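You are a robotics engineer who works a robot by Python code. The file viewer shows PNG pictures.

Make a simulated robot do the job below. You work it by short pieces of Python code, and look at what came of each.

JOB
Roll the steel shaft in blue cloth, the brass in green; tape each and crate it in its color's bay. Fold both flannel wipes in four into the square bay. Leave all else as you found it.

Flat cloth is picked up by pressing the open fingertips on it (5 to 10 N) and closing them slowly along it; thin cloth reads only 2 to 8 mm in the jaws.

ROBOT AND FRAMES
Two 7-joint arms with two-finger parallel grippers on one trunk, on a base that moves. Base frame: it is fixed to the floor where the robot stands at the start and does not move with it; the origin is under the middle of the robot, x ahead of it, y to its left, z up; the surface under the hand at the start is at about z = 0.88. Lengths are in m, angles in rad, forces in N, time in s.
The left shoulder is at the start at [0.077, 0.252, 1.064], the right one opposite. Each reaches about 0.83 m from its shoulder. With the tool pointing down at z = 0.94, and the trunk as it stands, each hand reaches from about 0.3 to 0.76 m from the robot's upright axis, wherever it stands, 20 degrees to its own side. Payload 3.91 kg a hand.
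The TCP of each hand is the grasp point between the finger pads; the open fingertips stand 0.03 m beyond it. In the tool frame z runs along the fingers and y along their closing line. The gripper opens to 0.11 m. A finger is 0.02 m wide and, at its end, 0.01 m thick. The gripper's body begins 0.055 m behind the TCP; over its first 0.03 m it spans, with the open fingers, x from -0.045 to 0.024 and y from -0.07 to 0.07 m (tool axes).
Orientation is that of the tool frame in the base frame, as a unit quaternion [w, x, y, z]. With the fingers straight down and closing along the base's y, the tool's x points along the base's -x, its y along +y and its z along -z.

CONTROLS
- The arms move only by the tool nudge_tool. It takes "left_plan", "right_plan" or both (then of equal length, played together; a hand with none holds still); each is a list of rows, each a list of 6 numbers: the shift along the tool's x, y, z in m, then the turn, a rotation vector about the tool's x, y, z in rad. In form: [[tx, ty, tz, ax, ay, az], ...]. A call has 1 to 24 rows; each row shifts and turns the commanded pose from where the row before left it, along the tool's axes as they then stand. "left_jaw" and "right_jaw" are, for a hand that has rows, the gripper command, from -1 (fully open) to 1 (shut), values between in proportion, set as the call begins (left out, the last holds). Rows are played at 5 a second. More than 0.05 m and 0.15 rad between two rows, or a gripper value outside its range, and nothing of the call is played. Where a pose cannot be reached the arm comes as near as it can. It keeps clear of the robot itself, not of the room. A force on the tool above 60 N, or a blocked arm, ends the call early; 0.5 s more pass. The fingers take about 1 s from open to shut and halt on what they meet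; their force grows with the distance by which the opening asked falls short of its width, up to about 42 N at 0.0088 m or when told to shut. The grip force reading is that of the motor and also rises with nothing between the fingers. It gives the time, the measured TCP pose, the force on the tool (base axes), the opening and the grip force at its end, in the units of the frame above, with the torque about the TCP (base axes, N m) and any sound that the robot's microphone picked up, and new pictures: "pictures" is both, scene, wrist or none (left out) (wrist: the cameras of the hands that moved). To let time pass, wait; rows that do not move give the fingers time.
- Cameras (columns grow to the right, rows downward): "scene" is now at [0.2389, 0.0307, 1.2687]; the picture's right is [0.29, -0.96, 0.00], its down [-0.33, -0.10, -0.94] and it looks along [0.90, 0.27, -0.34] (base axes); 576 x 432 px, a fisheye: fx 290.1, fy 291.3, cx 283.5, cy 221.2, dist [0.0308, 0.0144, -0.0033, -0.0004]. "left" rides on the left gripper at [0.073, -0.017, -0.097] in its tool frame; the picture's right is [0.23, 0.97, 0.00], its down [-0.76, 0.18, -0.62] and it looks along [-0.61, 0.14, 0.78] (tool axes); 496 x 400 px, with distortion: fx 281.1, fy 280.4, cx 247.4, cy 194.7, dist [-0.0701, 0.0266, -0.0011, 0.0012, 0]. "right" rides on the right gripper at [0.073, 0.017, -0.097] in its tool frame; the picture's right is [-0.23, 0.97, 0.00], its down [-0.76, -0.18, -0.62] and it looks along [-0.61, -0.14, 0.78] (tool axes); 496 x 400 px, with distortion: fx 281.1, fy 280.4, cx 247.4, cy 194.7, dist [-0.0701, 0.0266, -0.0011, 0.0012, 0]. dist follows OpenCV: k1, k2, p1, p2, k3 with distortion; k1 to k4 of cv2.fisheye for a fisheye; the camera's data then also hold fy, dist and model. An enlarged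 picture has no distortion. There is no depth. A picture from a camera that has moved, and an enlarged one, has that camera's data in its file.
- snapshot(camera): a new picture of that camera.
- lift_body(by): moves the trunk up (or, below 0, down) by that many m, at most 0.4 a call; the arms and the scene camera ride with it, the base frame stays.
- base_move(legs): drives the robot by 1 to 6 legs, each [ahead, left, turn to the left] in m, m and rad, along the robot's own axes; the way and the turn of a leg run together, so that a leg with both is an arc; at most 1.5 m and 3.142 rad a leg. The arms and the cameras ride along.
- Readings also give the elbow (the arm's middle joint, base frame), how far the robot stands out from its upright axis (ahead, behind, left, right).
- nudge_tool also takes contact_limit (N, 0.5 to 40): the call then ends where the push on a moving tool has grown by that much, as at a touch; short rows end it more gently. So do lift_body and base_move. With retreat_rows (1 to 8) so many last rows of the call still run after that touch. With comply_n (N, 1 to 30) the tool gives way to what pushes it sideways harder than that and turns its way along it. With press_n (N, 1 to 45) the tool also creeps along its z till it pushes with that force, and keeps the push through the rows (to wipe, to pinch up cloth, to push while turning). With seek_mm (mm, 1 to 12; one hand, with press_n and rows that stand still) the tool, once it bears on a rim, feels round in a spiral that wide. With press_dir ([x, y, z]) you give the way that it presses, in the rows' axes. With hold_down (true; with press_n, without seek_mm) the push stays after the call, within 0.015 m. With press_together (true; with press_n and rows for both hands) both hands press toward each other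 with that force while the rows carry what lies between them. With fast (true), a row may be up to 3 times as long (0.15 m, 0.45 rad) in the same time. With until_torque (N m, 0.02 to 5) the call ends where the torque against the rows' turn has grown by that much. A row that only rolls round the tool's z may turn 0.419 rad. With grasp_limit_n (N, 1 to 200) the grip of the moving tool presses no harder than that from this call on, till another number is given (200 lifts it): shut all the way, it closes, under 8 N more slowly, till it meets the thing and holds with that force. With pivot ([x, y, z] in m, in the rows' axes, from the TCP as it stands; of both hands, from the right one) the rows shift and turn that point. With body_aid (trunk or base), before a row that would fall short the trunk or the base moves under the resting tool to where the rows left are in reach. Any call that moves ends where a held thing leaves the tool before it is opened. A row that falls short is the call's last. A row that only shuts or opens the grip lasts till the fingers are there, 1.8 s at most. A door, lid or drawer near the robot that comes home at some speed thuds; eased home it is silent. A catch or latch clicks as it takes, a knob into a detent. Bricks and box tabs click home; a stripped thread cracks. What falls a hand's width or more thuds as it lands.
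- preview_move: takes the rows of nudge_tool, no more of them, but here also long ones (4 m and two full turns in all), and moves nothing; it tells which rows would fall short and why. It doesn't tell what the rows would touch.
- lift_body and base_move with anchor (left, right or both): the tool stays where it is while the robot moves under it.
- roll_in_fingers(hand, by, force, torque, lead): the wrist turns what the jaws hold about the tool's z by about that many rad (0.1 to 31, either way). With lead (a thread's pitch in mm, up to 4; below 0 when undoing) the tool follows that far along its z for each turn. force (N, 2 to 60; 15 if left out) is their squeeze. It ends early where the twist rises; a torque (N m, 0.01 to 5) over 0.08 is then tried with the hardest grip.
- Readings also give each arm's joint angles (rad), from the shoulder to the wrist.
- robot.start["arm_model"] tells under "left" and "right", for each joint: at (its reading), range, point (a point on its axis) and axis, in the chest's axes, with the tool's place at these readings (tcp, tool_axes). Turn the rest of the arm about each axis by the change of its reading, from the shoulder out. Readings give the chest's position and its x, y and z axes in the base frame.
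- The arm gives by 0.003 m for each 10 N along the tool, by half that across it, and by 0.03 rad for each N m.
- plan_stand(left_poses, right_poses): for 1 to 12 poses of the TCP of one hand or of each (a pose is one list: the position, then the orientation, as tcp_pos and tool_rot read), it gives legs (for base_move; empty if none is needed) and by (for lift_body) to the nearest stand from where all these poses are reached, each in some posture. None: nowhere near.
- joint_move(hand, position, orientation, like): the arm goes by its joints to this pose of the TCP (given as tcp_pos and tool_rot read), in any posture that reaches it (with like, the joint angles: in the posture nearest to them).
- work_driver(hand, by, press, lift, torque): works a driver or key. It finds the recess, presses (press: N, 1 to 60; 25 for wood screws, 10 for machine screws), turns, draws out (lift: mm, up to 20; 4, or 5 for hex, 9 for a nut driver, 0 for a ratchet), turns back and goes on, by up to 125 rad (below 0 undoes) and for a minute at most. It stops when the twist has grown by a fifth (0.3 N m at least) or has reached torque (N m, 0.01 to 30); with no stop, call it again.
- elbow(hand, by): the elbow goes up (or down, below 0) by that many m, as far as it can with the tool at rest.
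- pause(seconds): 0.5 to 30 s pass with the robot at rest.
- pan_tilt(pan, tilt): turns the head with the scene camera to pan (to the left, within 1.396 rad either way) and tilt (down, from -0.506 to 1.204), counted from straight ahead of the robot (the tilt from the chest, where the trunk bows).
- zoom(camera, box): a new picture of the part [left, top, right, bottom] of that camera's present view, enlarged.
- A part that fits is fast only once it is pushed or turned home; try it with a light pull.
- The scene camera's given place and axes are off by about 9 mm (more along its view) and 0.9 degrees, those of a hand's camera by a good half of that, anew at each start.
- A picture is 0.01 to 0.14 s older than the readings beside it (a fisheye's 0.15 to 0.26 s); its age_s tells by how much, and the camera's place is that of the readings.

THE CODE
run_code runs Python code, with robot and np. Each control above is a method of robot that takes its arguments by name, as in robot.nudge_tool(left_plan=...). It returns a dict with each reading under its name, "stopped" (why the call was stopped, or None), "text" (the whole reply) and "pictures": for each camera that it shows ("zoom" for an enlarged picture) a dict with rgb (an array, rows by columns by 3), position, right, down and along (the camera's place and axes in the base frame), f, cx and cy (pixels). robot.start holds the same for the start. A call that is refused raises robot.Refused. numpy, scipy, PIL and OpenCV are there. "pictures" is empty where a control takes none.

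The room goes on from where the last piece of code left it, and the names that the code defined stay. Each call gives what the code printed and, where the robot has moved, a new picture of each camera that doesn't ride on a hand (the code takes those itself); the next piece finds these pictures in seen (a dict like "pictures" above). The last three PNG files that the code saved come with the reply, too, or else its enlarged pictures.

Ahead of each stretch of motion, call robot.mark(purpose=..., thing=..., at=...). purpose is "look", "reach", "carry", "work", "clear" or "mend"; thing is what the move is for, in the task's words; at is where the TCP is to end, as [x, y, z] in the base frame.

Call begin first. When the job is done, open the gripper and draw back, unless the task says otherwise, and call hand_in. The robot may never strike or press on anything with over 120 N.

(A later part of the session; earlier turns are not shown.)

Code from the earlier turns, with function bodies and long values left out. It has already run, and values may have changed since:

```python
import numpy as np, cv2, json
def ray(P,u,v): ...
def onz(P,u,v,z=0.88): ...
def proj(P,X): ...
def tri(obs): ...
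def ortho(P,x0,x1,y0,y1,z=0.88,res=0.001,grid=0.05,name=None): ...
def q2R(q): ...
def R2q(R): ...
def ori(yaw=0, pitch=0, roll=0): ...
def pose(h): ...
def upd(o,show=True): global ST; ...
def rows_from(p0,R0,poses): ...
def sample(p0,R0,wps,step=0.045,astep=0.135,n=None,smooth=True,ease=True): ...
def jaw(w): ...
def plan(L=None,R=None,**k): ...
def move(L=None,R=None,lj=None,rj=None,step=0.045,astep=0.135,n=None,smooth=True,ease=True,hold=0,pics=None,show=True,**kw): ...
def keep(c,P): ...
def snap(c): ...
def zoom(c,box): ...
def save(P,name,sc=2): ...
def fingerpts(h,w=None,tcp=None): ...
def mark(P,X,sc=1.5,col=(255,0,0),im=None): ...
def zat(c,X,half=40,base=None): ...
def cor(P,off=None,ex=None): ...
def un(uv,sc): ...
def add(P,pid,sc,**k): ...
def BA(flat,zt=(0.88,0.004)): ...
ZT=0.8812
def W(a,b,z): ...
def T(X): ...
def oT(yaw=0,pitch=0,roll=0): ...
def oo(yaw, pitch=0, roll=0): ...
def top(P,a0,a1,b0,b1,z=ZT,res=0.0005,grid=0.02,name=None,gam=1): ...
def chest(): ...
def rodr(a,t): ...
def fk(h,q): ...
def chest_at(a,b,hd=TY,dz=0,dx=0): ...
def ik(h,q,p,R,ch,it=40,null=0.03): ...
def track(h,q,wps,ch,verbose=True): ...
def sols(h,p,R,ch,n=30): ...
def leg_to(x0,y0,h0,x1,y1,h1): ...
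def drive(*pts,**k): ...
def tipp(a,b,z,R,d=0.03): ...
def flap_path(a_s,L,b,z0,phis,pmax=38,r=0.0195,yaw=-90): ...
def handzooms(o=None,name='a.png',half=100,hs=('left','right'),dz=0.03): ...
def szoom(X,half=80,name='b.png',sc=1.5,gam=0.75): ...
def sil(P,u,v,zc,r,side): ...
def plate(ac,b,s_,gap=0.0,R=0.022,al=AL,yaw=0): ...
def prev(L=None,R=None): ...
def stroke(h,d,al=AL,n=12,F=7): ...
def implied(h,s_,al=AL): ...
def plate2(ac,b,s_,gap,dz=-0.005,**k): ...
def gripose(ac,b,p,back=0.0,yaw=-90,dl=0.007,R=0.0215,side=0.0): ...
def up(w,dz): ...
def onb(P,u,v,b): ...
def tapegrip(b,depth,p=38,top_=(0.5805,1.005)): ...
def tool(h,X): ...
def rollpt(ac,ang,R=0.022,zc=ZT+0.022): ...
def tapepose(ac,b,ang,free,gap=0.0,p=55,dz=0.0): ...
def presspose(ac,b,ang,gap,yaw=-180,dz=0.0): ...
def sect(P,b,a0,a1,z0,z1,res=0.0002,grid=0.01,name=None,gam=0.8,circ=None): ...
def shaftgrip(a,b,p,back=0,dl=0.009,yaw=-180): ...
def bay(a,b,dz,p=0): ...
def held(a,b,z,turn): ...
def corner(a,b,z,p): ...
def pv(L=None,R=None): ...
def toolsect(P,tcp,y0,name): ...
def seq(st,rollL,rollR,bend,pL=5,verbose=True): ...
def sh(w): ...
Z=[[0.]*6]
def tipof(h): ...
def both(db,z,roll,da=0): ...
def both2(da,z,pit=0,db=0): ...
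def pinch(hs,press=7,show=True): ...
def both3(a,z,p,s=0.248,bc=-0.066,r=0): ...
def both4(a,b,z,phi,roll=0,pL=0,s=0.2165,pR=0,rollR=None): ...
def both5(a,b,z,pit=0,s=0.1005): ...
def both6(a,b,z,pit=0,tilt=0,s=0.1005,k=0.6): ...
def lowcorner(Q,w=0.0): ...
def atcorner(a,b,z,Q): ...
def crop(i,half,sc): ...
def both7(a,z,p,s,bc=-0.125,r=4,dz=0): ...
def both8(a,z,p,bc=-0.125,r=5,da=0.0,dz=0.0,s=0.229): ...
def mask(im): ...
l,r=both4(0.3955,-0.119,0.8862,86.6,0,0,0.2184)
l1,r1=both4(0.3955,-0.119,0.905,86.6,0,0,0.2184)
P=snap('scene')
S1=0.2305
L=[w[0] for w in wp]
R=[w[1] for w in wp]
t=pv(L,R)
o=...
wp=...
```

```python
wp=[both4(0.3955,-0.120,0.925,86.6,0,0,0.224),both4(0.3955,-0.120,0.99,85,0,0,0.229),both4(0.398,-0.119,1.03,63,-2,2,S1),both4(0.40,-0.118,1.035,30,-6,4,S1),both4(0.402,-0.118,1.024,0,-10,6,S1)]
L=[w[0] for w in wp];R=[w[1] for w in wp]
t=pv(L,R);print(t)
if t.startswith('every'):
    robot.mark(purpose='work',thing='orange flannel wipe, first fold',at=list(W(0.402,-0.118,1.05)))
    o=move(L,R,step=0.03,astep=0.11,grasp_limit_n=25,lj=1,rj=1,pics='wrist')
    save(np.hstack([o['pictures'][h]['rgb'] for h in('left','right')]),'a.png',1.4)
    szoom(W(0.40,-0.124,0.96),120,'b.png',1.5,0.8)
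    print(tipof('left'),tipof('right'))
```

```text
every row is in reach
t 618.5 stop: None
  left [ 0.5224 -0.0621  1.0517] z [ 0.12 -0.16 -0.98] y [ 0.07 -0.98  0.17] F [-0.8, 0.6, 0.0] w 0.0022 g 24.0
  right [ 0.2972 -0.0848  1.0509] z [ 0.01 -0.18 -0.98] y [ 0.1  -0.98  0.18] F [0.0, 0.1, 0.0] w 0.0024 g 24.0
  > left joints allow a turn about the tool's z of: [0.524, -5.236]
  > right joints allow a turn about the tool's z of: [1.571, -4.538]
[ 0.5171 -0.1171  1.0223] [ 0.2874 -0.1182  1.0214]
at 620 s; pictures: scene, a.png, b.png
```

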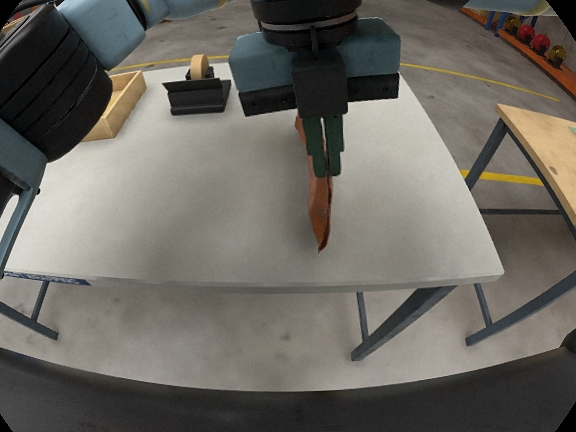

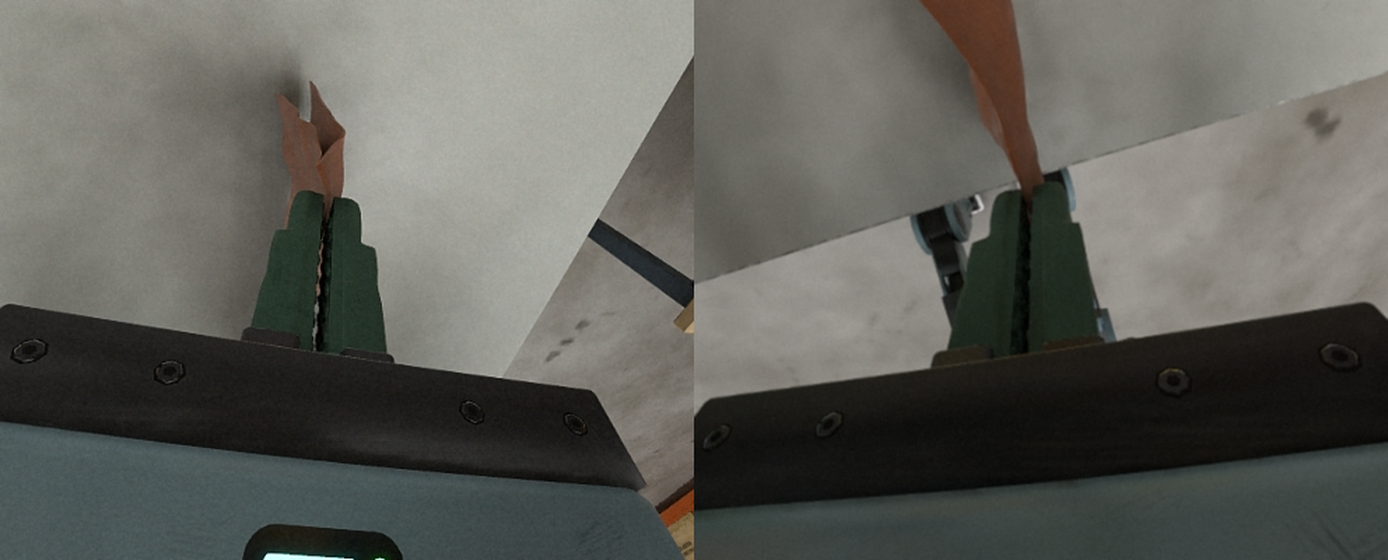

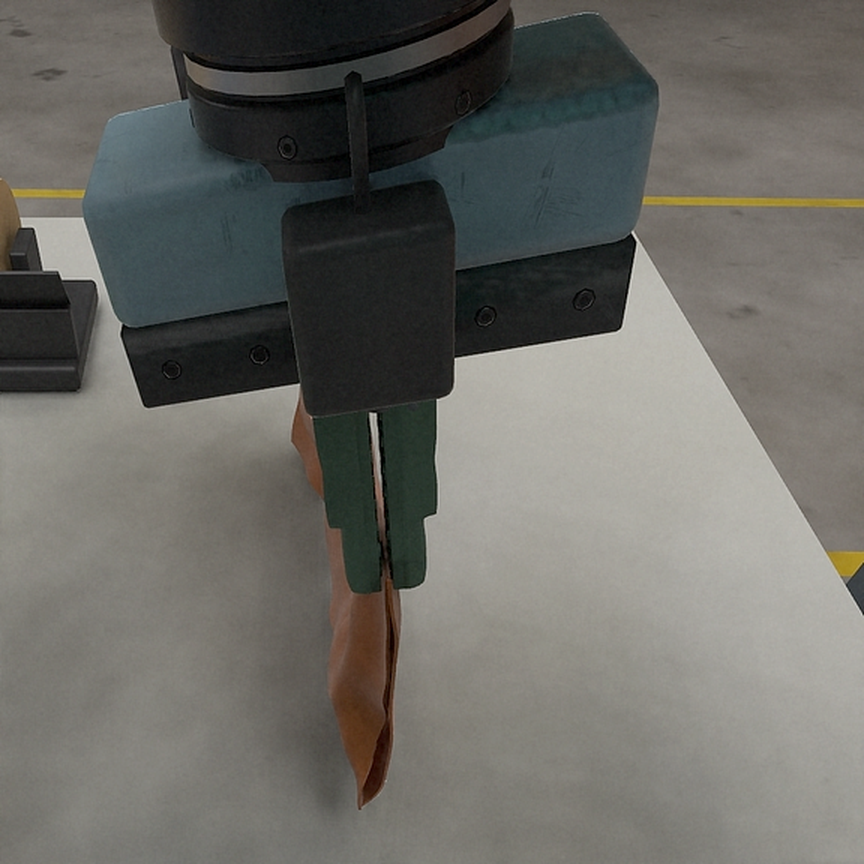

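```python
wp=[both4(0.402,-0.086,1.003,0,-11,6,S1),both4(0.403,-0.052,0.976,0,-13,5,S1),both4(0.403,-0.017,0.942,0,-15,5,S1),both4(0.403,0.013,0.91,0,-15,5,S1),both4(0.403,0.032,0.892,0,-15,5,S1)]
L=[w[0] for w in wp];R=[w[1] for w in wp]
t=pv(L,R);print(t)
if t.startswith('every'):
    robot.mark(purpose='work',thing='orange flannel wipe, lay the first fold down',at=list(W(0.403,0.04,0.921)))
    o=move(L,R,step=0.02,astep=0.1,pics='wrist')
    save(np.hstack([o['pictures'][h]['rgb'] for h in('left','right')]),'a.png',1.4)
    P=snap('scene');top(P,0.22,0.62,-0.24,0.14,res=0.0006,name='b.png',gam=0.8)
    print(tipof('left'),tipof('right'))
```

```text
every row is in reach
t 622.9 stop: None
  left [0.5101 0.0885 0.9229] z [ 0.11 -0.25 -0.96] y [ 0.07 -0.96  0.26] F [-0.5, 0.1, 0.0] w 0.0022 g 24.4
  right [0.2824 0.0671 0.9216] z [ 0.03 -0.25 -0.97] y [ 0.1  -0.96  0.26] F [-0.4, -0.3, 0.1] w 0.0024 g 24.2
  > left joints allow a turn about the tool's z of: [0.524, -5.236]
  > right joints allow a turn about the tool's z of: [0.349, -4.538]
[0.5188 0.0315 0.894 ] [0.2876 0.032  0.8926]
at 623 s; pictures: scene, a.png, b.png
```

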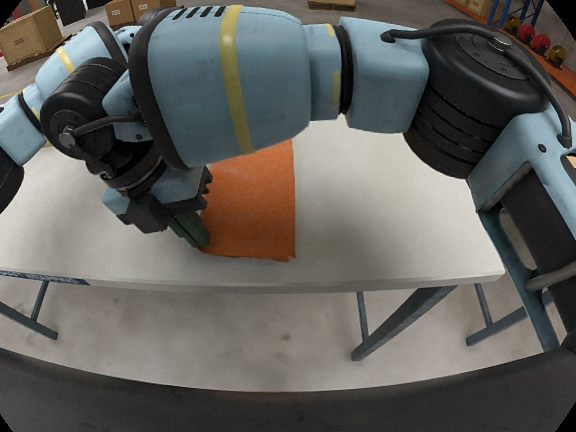

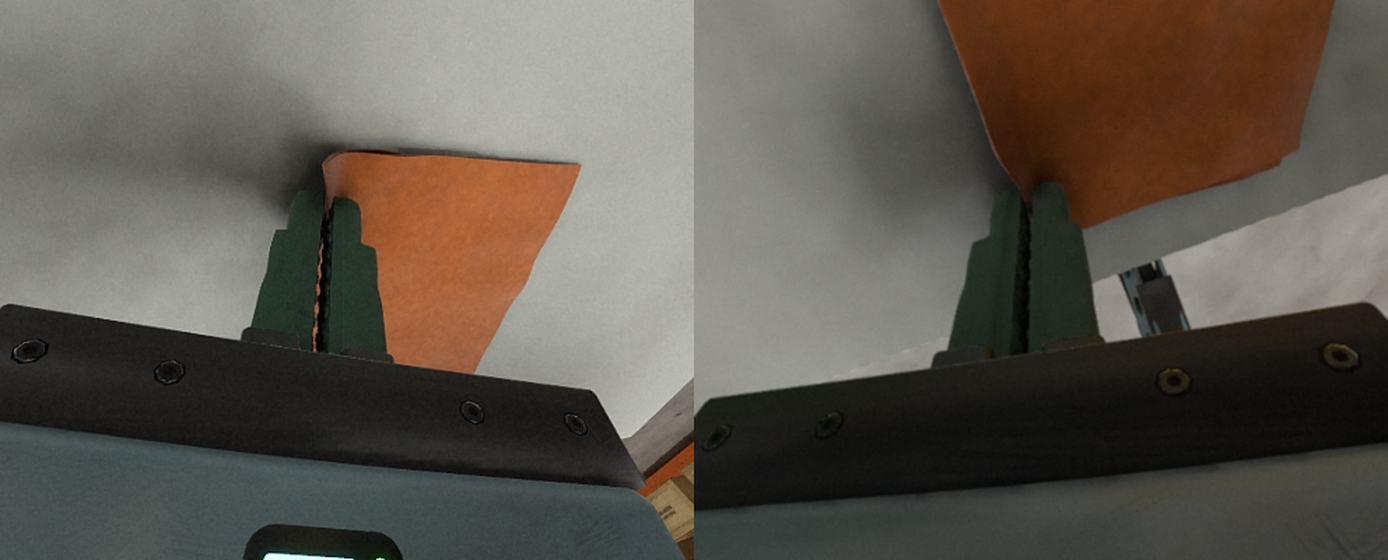

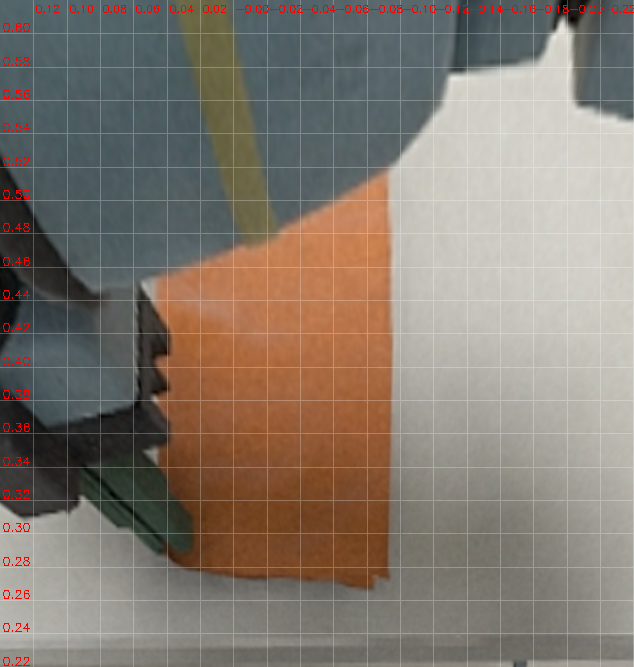

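```python
robot.mark(purpose='clear',thing='orange flannel wipe',at=list(W(0.403,0.04,0.955)))
wp=[both4(0.403,0.036,0.895,0,-14,5,S1),both4(0.403,0.040,0.925,0,-9,5,S1)]
o=move([w[0] for w in wp],[w[1] for w in wp],lj=jaw(0.018),rj=jaw(0.018),grasp_limit_n=200,step=0.012,n=5)
robot.mark(purpose='reach',thing='orange flannel wipe, middle of the strip',at=list(W(0.408,-0.024,0.955)))
hl,hr=both5(0.408,-0.024,0.922)
L=[tipp(0.49,0.055,0.95,oo(-140,4,-7)),tipp(0.43,0.045,0.945,oo(-98,0,-7)),hl]
R=[tipp(0.315,-0.05,0.95,oo(-215,0,2)),tipp(0.375,-0.10,0.945,oo(-262,0,9)),hr]
t=pv(L,R);print(t)
if t.startswith('every'):
    o=move(L,R,lj=jaw(0.064),rj=jaw(0.064),pics='wrist')
    save(np.hstack([o['pictures'][h]['rgb'] for h in('left','right')]),'a.png',1.4)
    P=snap('scene');top(P,0.22,0.62,-0.24,0.14,res=0.0006,name='b.png',gam=0.8)
    ims=[top(o['pictures'][h],0.25,0.57,-0.13,0.08,z=ZT+0.003,res=0.0005,gam=0.75) for h in('left','right')];save(np.hstack(ims),'c.png',1.2)
```

```text
t 624.5 stop: None
  left [0.5087 0.0943 0.9551] z [ 0.1  -0.16 -0.98] y [ 0.08 -0.98  0.16] F [-0.7, 0.3, 0.1] w 0.0182 g 0.1
  right [0.282  0.0725 0.9536] z [ 0.02 -0.16 -0.99] y [ 0.09 -0.98  0.16] F [-0.3, 0.4, 0.0] w 0.0184 g 0.0
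  > left joints allow a turn about the tool's z of: [0.698, -5.236]
  > right joints allow a turn about the tool's z of: [1.396, -4.538]
every row is in reach
t 627.7 stop: None
  left [0.4031 0.0677 0.9529] z [ 0.01 -0.08 -1.  ] y [1.  0.1 0. ] F [-0.3, 0.0, -0.1] w 0.0637 g 0.1
  right [ 0.4144 -0.0379  0.9522] z [-0.01  0.11 -0.99] y [-1.  -0.1 -0. ] F [-0.8, 0.1, 0.0] w 0.0643 g 0.0
  > left joints allow a turn about the tool's z of: [2.618, -3.491]
  > right joints allow a turn about the tool's z of: [0.175, -5.76]
at 628 s; pictures: scene, a.png, b.png, c.png
```

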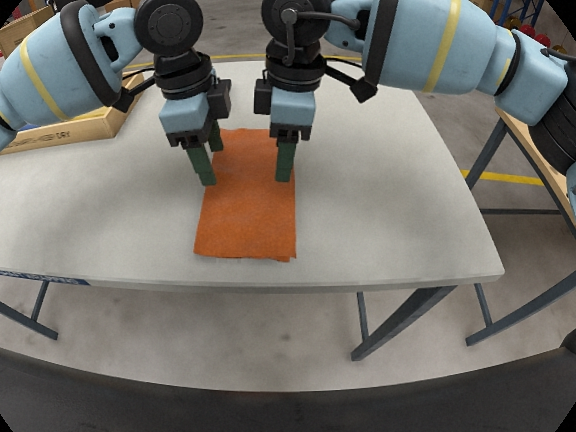

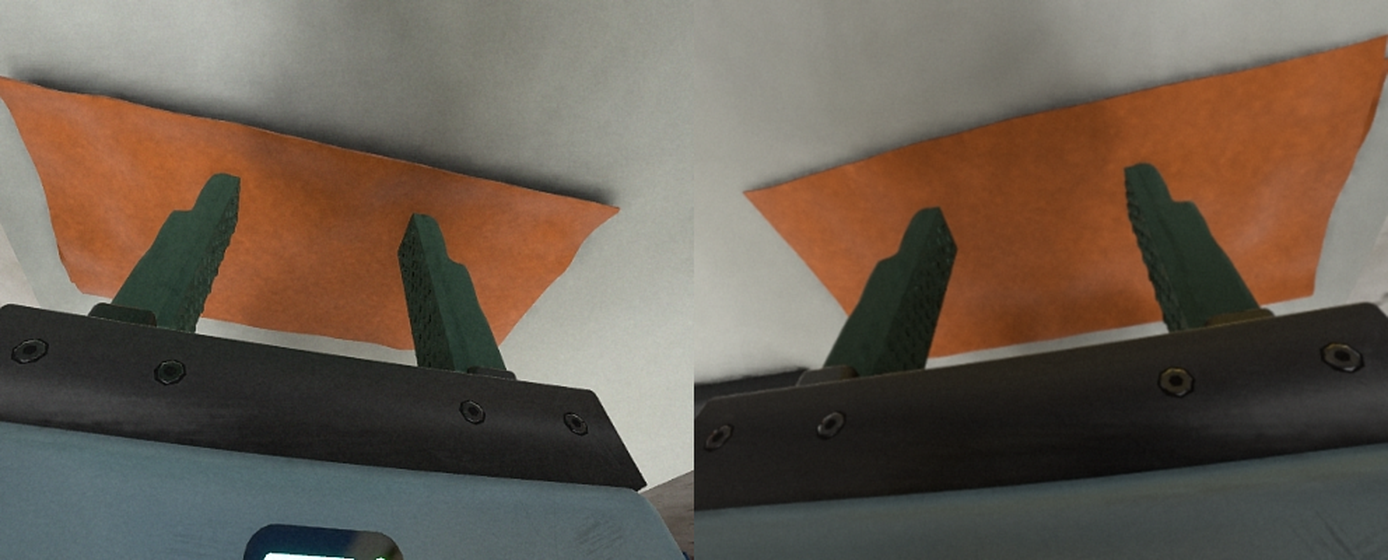

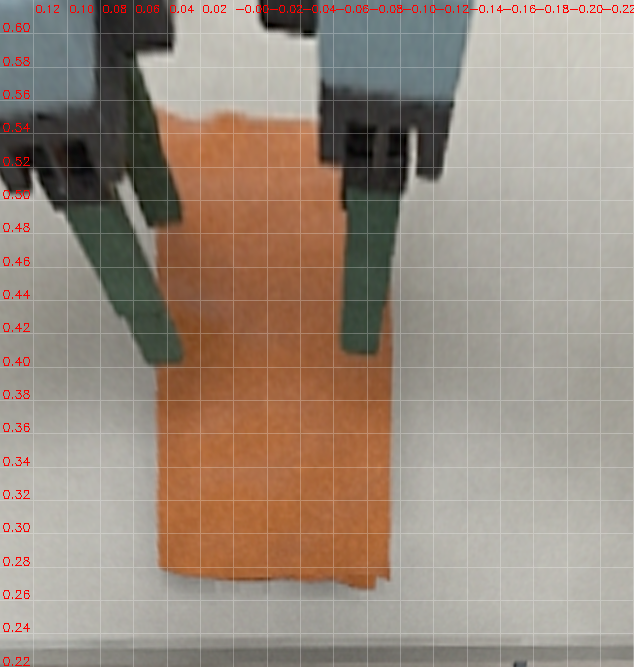

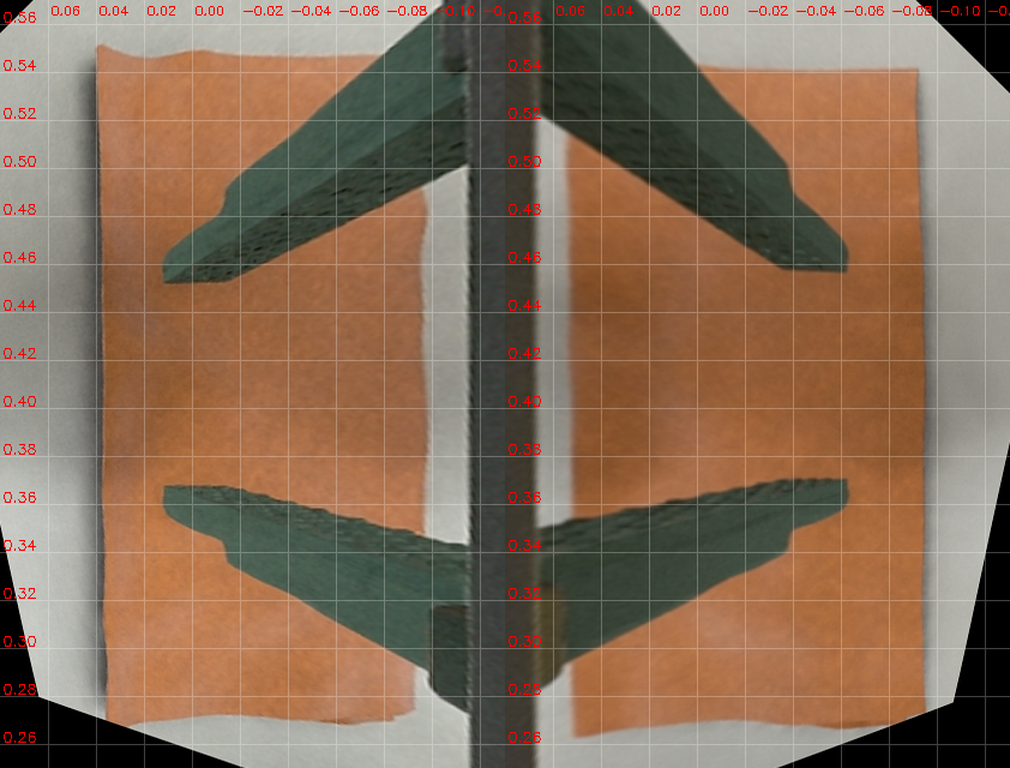

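```python
B=snap('right')
ims=[zat('right',W(a,-0.092,ZT),60,B)['rgb'] for a in(0.50,0.41,0.32)]
H=min(i.shape[0] for i in ims);save((255*(np.hstack([i[:H] for i in ims])/255.)**0.6).astype(np.uint8),'a.png',1.0)
szoom(W(0.30,-0.06,ZT),50,'b.png',1.4,0.7)
```

```text
at 628 s; pictures: a.png, b.png
```

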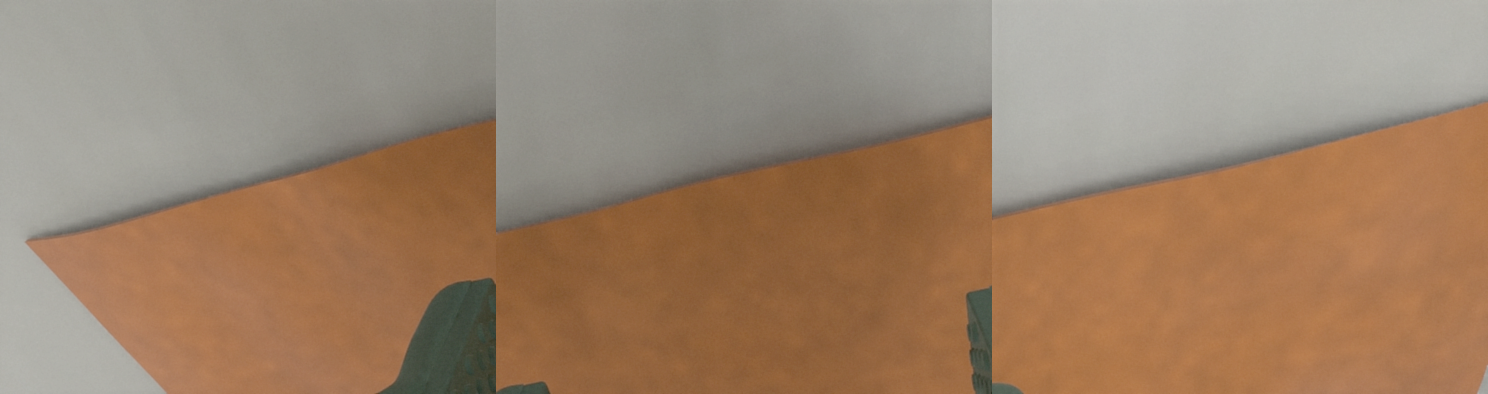

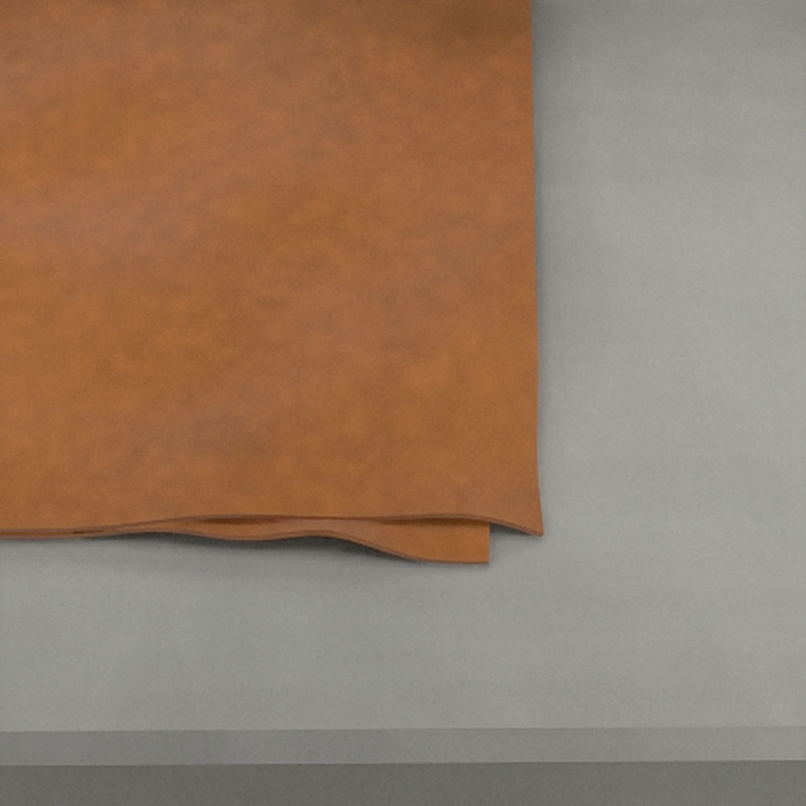

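```python
robot.mark(purpose='reach',thing='orange flannel wipe, middle of the strip',at=list(W(0.407,-0.023,0.918)))
l,r=both5(0.407,-0.0228,0.888)
o=move([l],[r],step=0.015)
print(tipof('left'),tipof('right'))
robot.mark(purpose='work',thing='orange flannel wipe, pinch for the second fold',at=list(W(0.407,-0.023,0.913)))
o=pinch(['left','right'],press=10)
handzooms(o,'a.png',110)
szoom(W(0.40,-0.023,0.89),70,'b.png',1.4,0.7)
```

```text
t 629.0 stop: None
  left [0.4026 0.0688 0.9202] z [ 0.   -0.08 -1.  ] y [ 1.   0.1 -0. ] F [-0.1, 0.2, 0.2] w 0.0637 g 0.0
  right [ 0.4129 -0.0364  0.918 ] z [-0.01  0.11 -0.99] y [-1.  -0.1 -0. ] F [-0.7, -0.2, -0.1] w 0.0643 g 0.1
  > left joints allow a turn about the tool's z of: [2.618, -3.316]
  > right joints allow a turn about the tool's z of: [0.175, -5.76]
[0.4072 0.0274 0.8903] [ 0.4075 -0.0725  0.8882]
t 630.1 stop: None
  left [0.4027 0.0681 0.9152] z [ 0.01 -0.08 -1.  ] y [1.  0.1 0. ] F [-0.7, 0.9, 9.9] w 0.0637 g 0.1
  right [ 0.4126 -0.0361  0.9133] z [-0.01  0.11 -0.99] y [-1.  -0.1 -0. ] F [0.5, -0.9, 10.2] w 0.0643 g 0.1
  > left joints allow a turn about the tool's z of: [2.618, -3.316]
  > right joints allow a turn about the tool's z of: [0.175, -5.76]
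[array([0.4075, 0.0266, 0.8853]), array([ 0.4073, -0.0723,  0.8835])]
t 636.3 stop: None
  left [0.4028 0.0678 0.9152] z [ 0.01 -0.09 -1.  ] y [1.  0.1 0. ] F [0.9, -1.1, 9.1] w 0.0126 g 5.2
  right [ 0.4126 -0.0354  0.9133] z [-0.01  0.1  -0.99] y [-1.   -0.09 -0.  ] F [0.2, -0.3, 11.3] w 0.0043 g 9.7
  > left joints allow a turn about the tool's z of: [2.618, -3.316]
  > right joints allow a turn about the tool's z of: [0.175, -5.76]
at 636 s; pictures: scene, a.png, b.png
```

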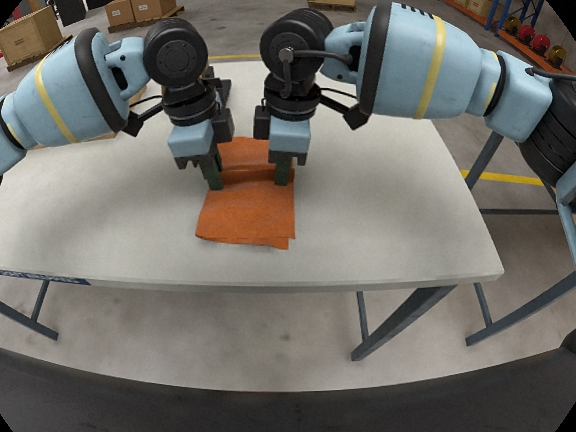

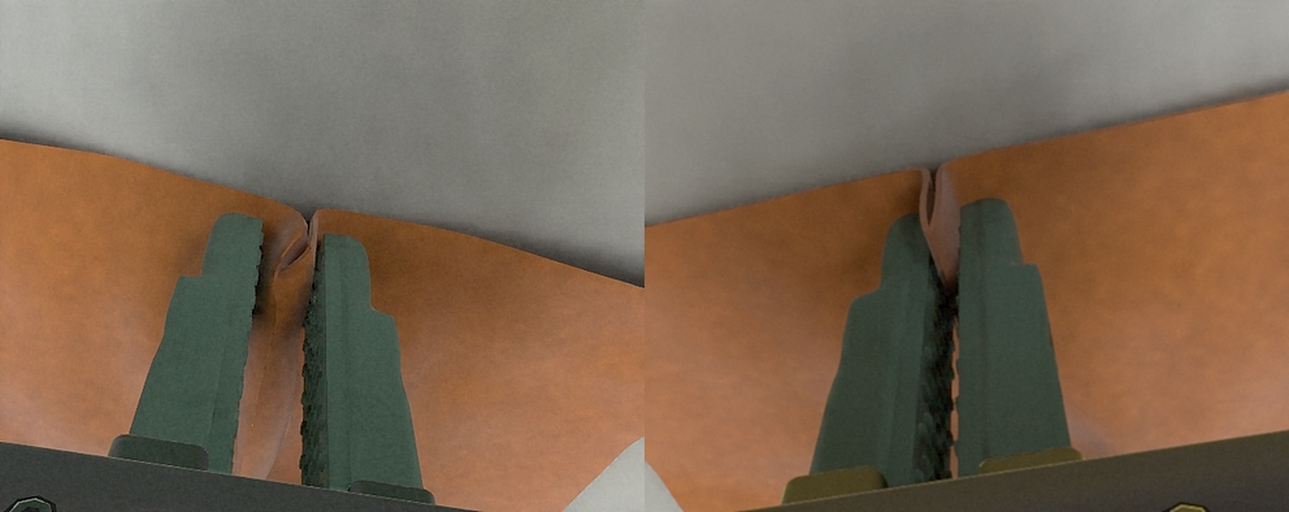

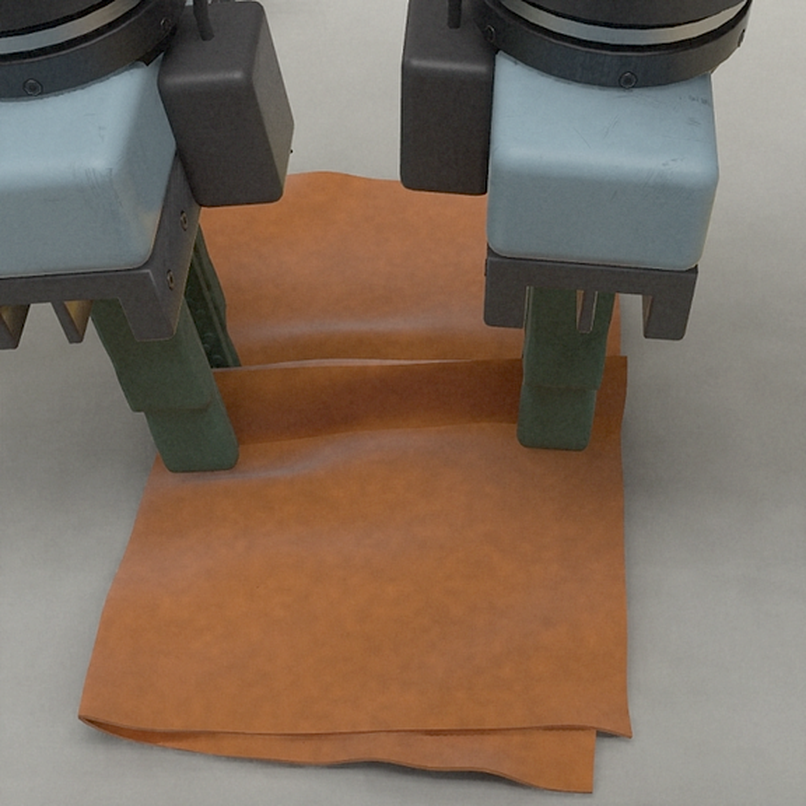

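```python
o=upd(robot.nudge_tool(left_plan=Z*3,right_plan=Z*3,left_jaw=1,right_jaw=1,grasp_limit_n=25,pictures='wrist'))
handzooms(o,'a.png',55)
P=snap('scene');top(P,0.24,0.58,-0.14,0.08,res=0.0005,name='b.png',gam=0.8)
ims=[top(o['pictures'][h],0.25,0.57,-0.13,0.08,z=ZT+0.003,res=0.0005,gam=0.75) for h in('left','right')];save(np.hstack(ims),'c.png',1.2)
```

```text
t 637.4 stop: None
  left [0.4025 0.0673 0.9152] z [ 0.01 -0.09 -1.  ] y [1.   0.09 0.  ] F [0.9, 0.1, 9.1] w 0.0034 g 41.8
  right [ 0.4125 -0.0354  0.9133] z [-0.01  0.1  -0.99] y [-1.   -0.1  -0.01] F [0.5, 0.0, 10.9] w 0.0038 g 23.4
  > left joints allow a turn about the tool's z of: [2.618, -3.316]
  > right joints allow a turn about the tool's z of: [0.175, -5.76]
at 637 s; pictures: scene, a.png, b.png, c.png
```

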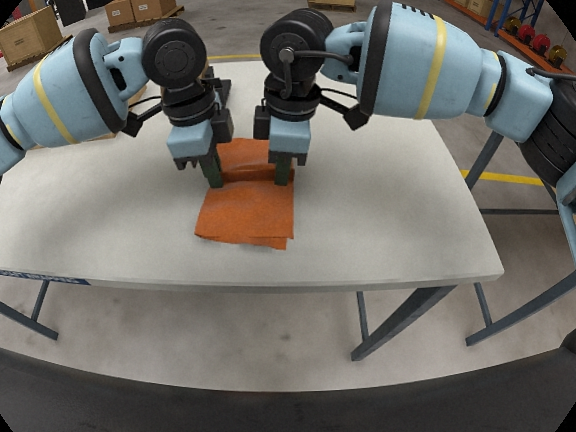

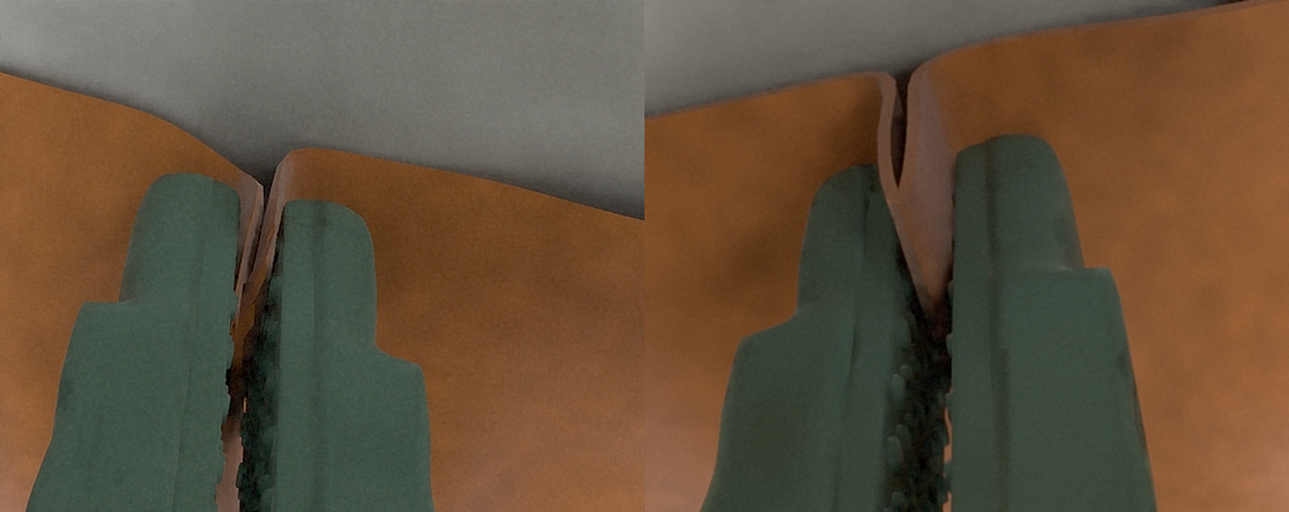

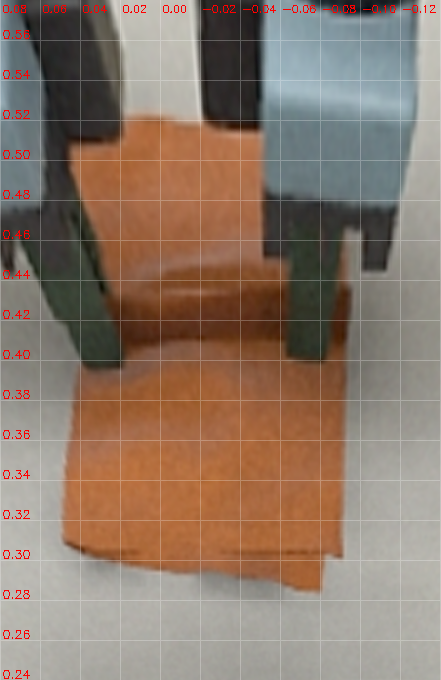

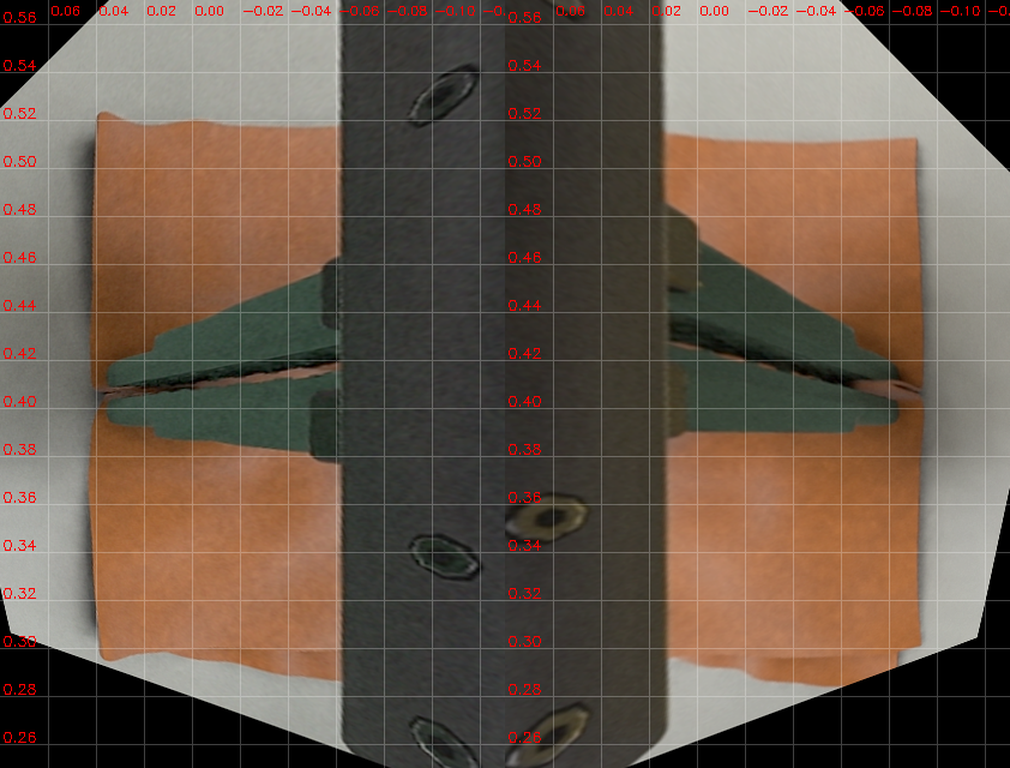

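```python
robot.mark(purpose='carry',thing='orange flannel wipe, folded in four',at=list(W(0.41,-0.023,1.118)))
wp=[both5(0.407,-0.0228,0.93),both5(0.408,-0.0228,1.0),both5(0.41,-0.0228,1.088)]
L=[w[0] for w in wp];R=[w[1] for w in wp]
t=pv(L,R);print(t)
if t.startswith('every'):
    o=move(L,R,step=0.025,pics='wrist',grasp_limit_n=25,lj=1,rj=1)
    save(np.hstack([o['pictures'][h]['rgb'] for h in('left','right')]),'a.png',1.4)
    szoom(W(0.41,-0.023,1.02),110,'b.png',1.5,0.7)
    handzooms(o,'c.png',90,dz=0.09)
```

```text
every row is in reach
t 639.9 stop: None
  left [0.406  0.0699 1.1142] z [ 0.01 -0.09 -1.  ] y [ 0.99  0.1  -0.  ] F [0.4, -2.2, -0.1] w 0.0035 g 26.1
  right [ 0.4167 -0.0363  1.1129] z [-0.02  0.1  -0.99] y [-1.   -0.1   0.01] F [-0.7, 2.5, -0.2] w 0.0038 g 23.1
  > left joints allow a turn about the tool's z of: [2.443, -3.665]
  > right joints allow a turn about the tool's z of: [0.349, -5.76]
at 642 s; pictures: scene, a.png, b.png, c.png
```

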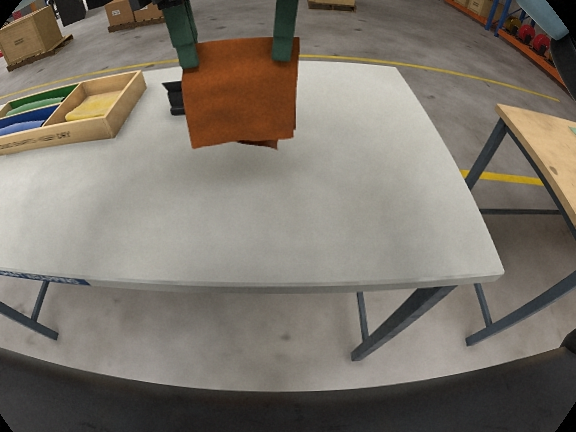

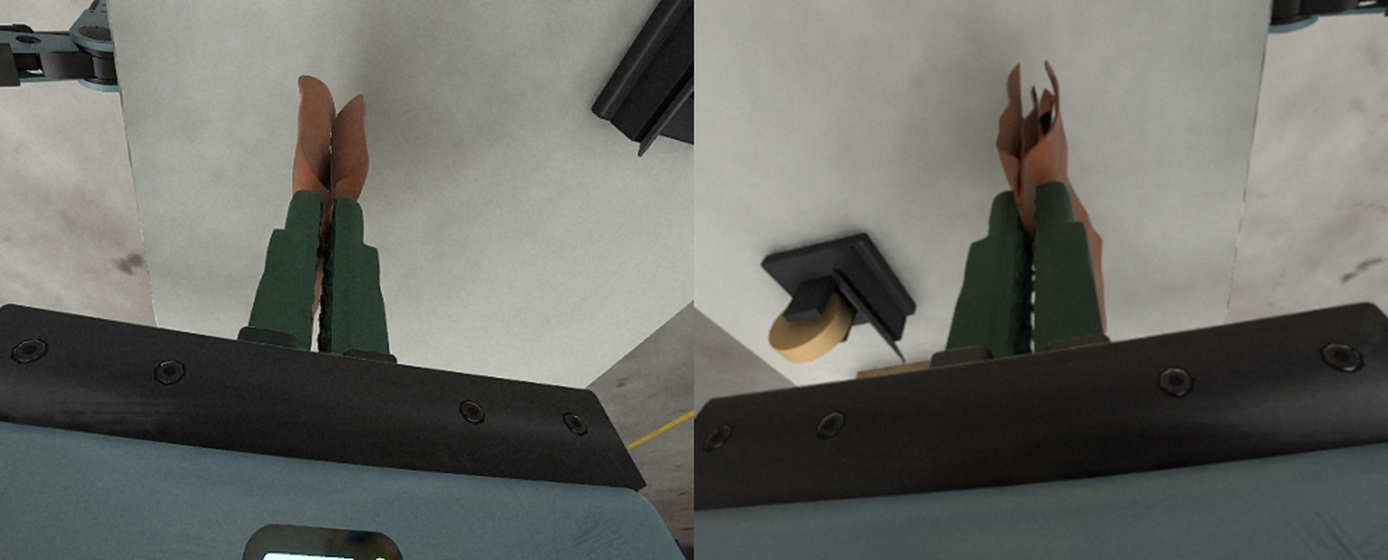

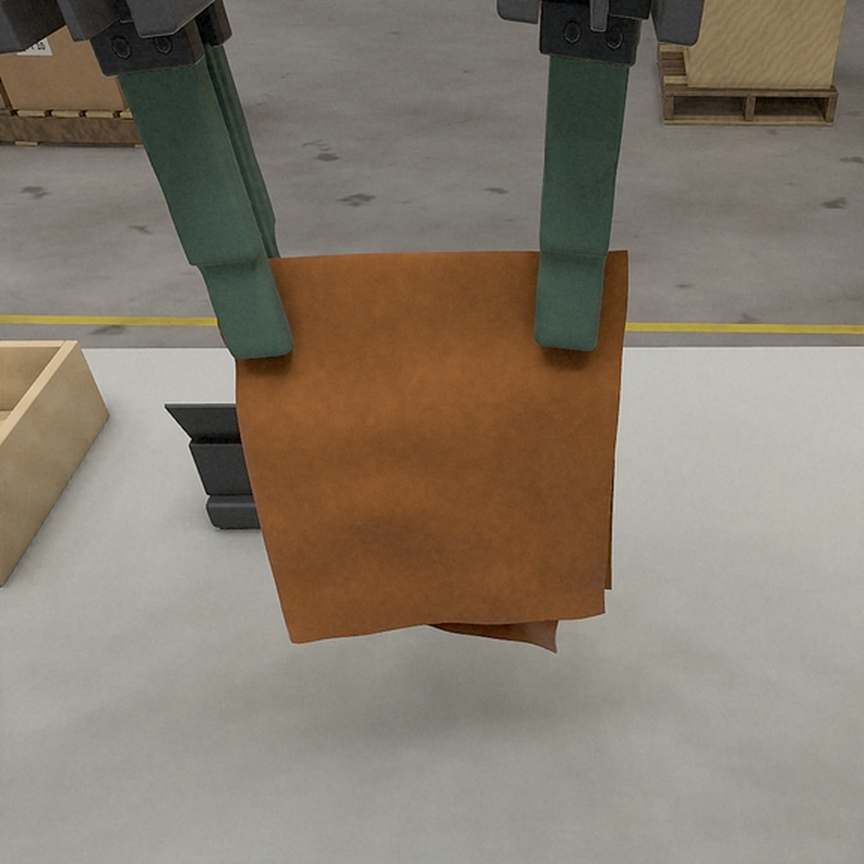

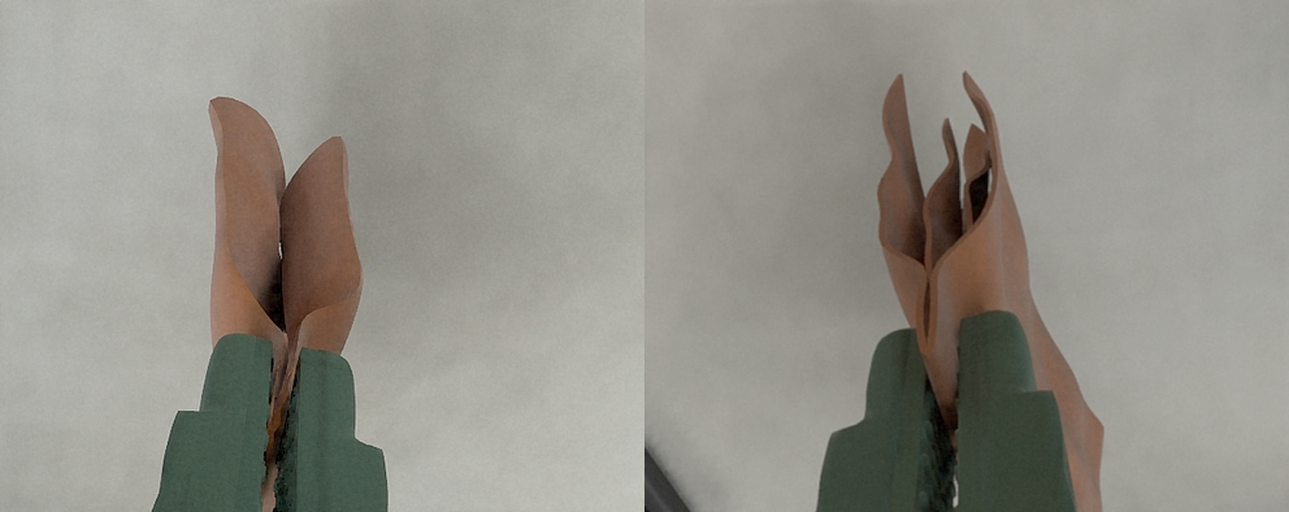

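```python
robot.mark(purpose='carry',thing='orange flannel wipe to the square bay',at=list(W(0.547,0.407,1.114)))
o=drive((0.016,0.366))
print(tipof('left'),tipof('right'))
ims=[top(snap(h),0.52,0.80,0.26,0.52,z=0.895,res=0.0005,gam=0.75) for h in('left','right')];save(np.hstack(ims),'a.png',1.2)
save(snap('scene')['rgb'],'b.png',1.6)
```

```text
t 645.9 stop: None
  left [0.5033 0.5117 1.1139] z [ 0.01 -0.09 -1.  ] y [ 1.    0.09 -0.  ] F [-0.2, -1.8, -0.1] w 0.0035 g 26.2
  right [0.5128 0.4057 1.1119] z [-0.02  0.1  -0.99] y [-1.   -0.08  0.01] F [-0.7, 2.6, 0.0] w 0.0038 g 22.9
base [0.0171 0.3729 0.    ] 4.640958140559668
[0.55   0.4585 1.084 ] [0.5491 0.3578 1.0821]
at 646 s; pictures: scene, a.png, b.png
```

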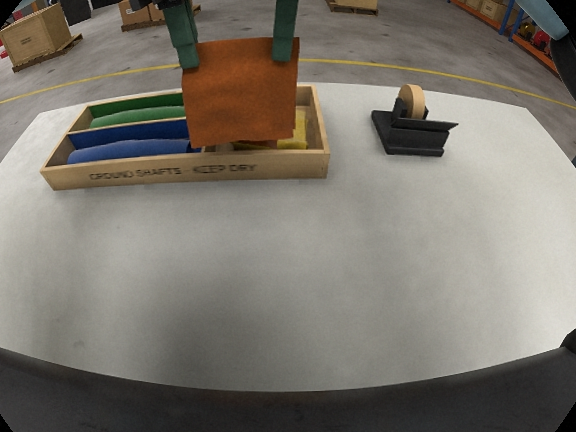

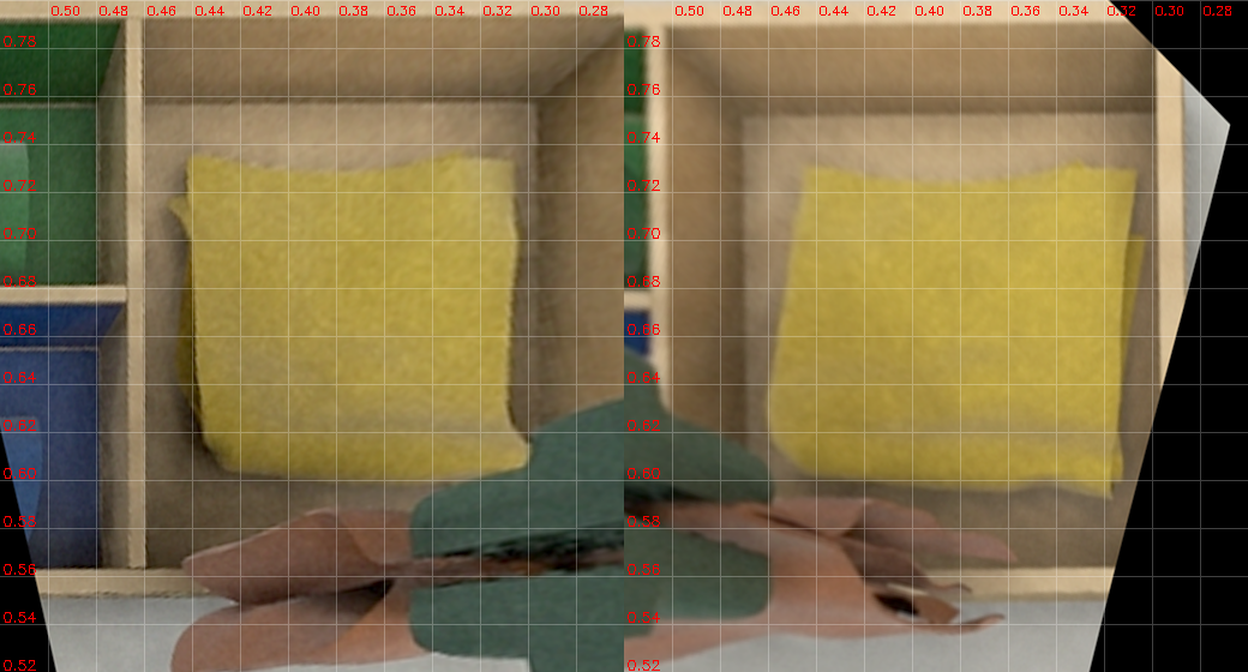

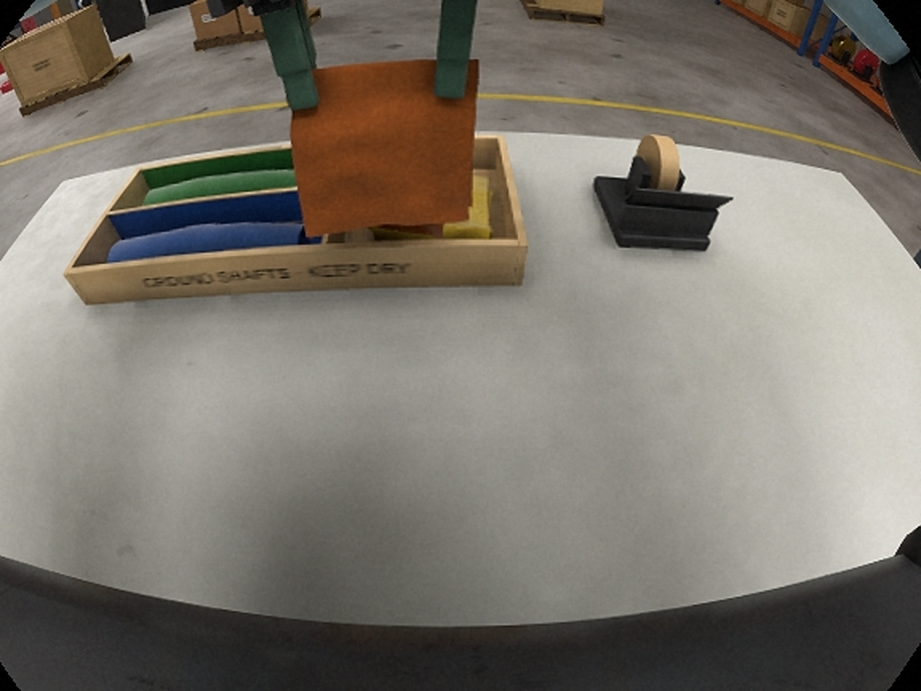

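```python
S2=0.0997
wp=[both6(0.65,0.393,1.084,18,0,S2),both6(0.74,0.383,1.078,37,0,S2),both6(0.79,0.382,1.072,44,0,S2),both6(0.797,0.382,1.035,44,0,S2)]
L=[w[0] for w in wp];R=[w[1] for w in wp]
t=pv(L,R);print(t)
if t.startswith('every'):
    robot.mark(purpose='carry',thing='orange flannel wipe to the square bay',at=list(W(0.776,0.382,1.057)))
    o=move(L,R,step=0.025,astep=0.09,pics='wrist')
    save(np.hstack([o['pictures'][h]['rgb'] for h in('left','right')]),'a.png',1.4)
    szoom(W(0.76,0.382,0.96),60,'b.png',1.5,0.7)
    print(tipof('left'),tipof('right'))
```

```text
every row is in reach
t 649.3 stop: None
  left [0.7305 0.5059 1.0585] z [ 0.7  -0.02 -0.72] y [0.72 0.07 0.7 ] F [0.2, -2.2, 0.1] w 0.0035 g 25.4
  right [0.741  0.4021 1.0569] z [ 0.68  0.18 -0.71] y [-0.72 -0.07 -0.7 ] F [-0.7, 2.2, -0.2] w 0.0038 g 23.1
  > left joints allow a turn about the tool's z of: [2.269, -3.84]
  > right joints allow a turn about the tool's z of: [0.524, -5.411]
[0.7964 0.4309 1.037 ] [0.7969 0.3325 1.0355]
at 651 s; pictures: scene, a.png, b.png
```

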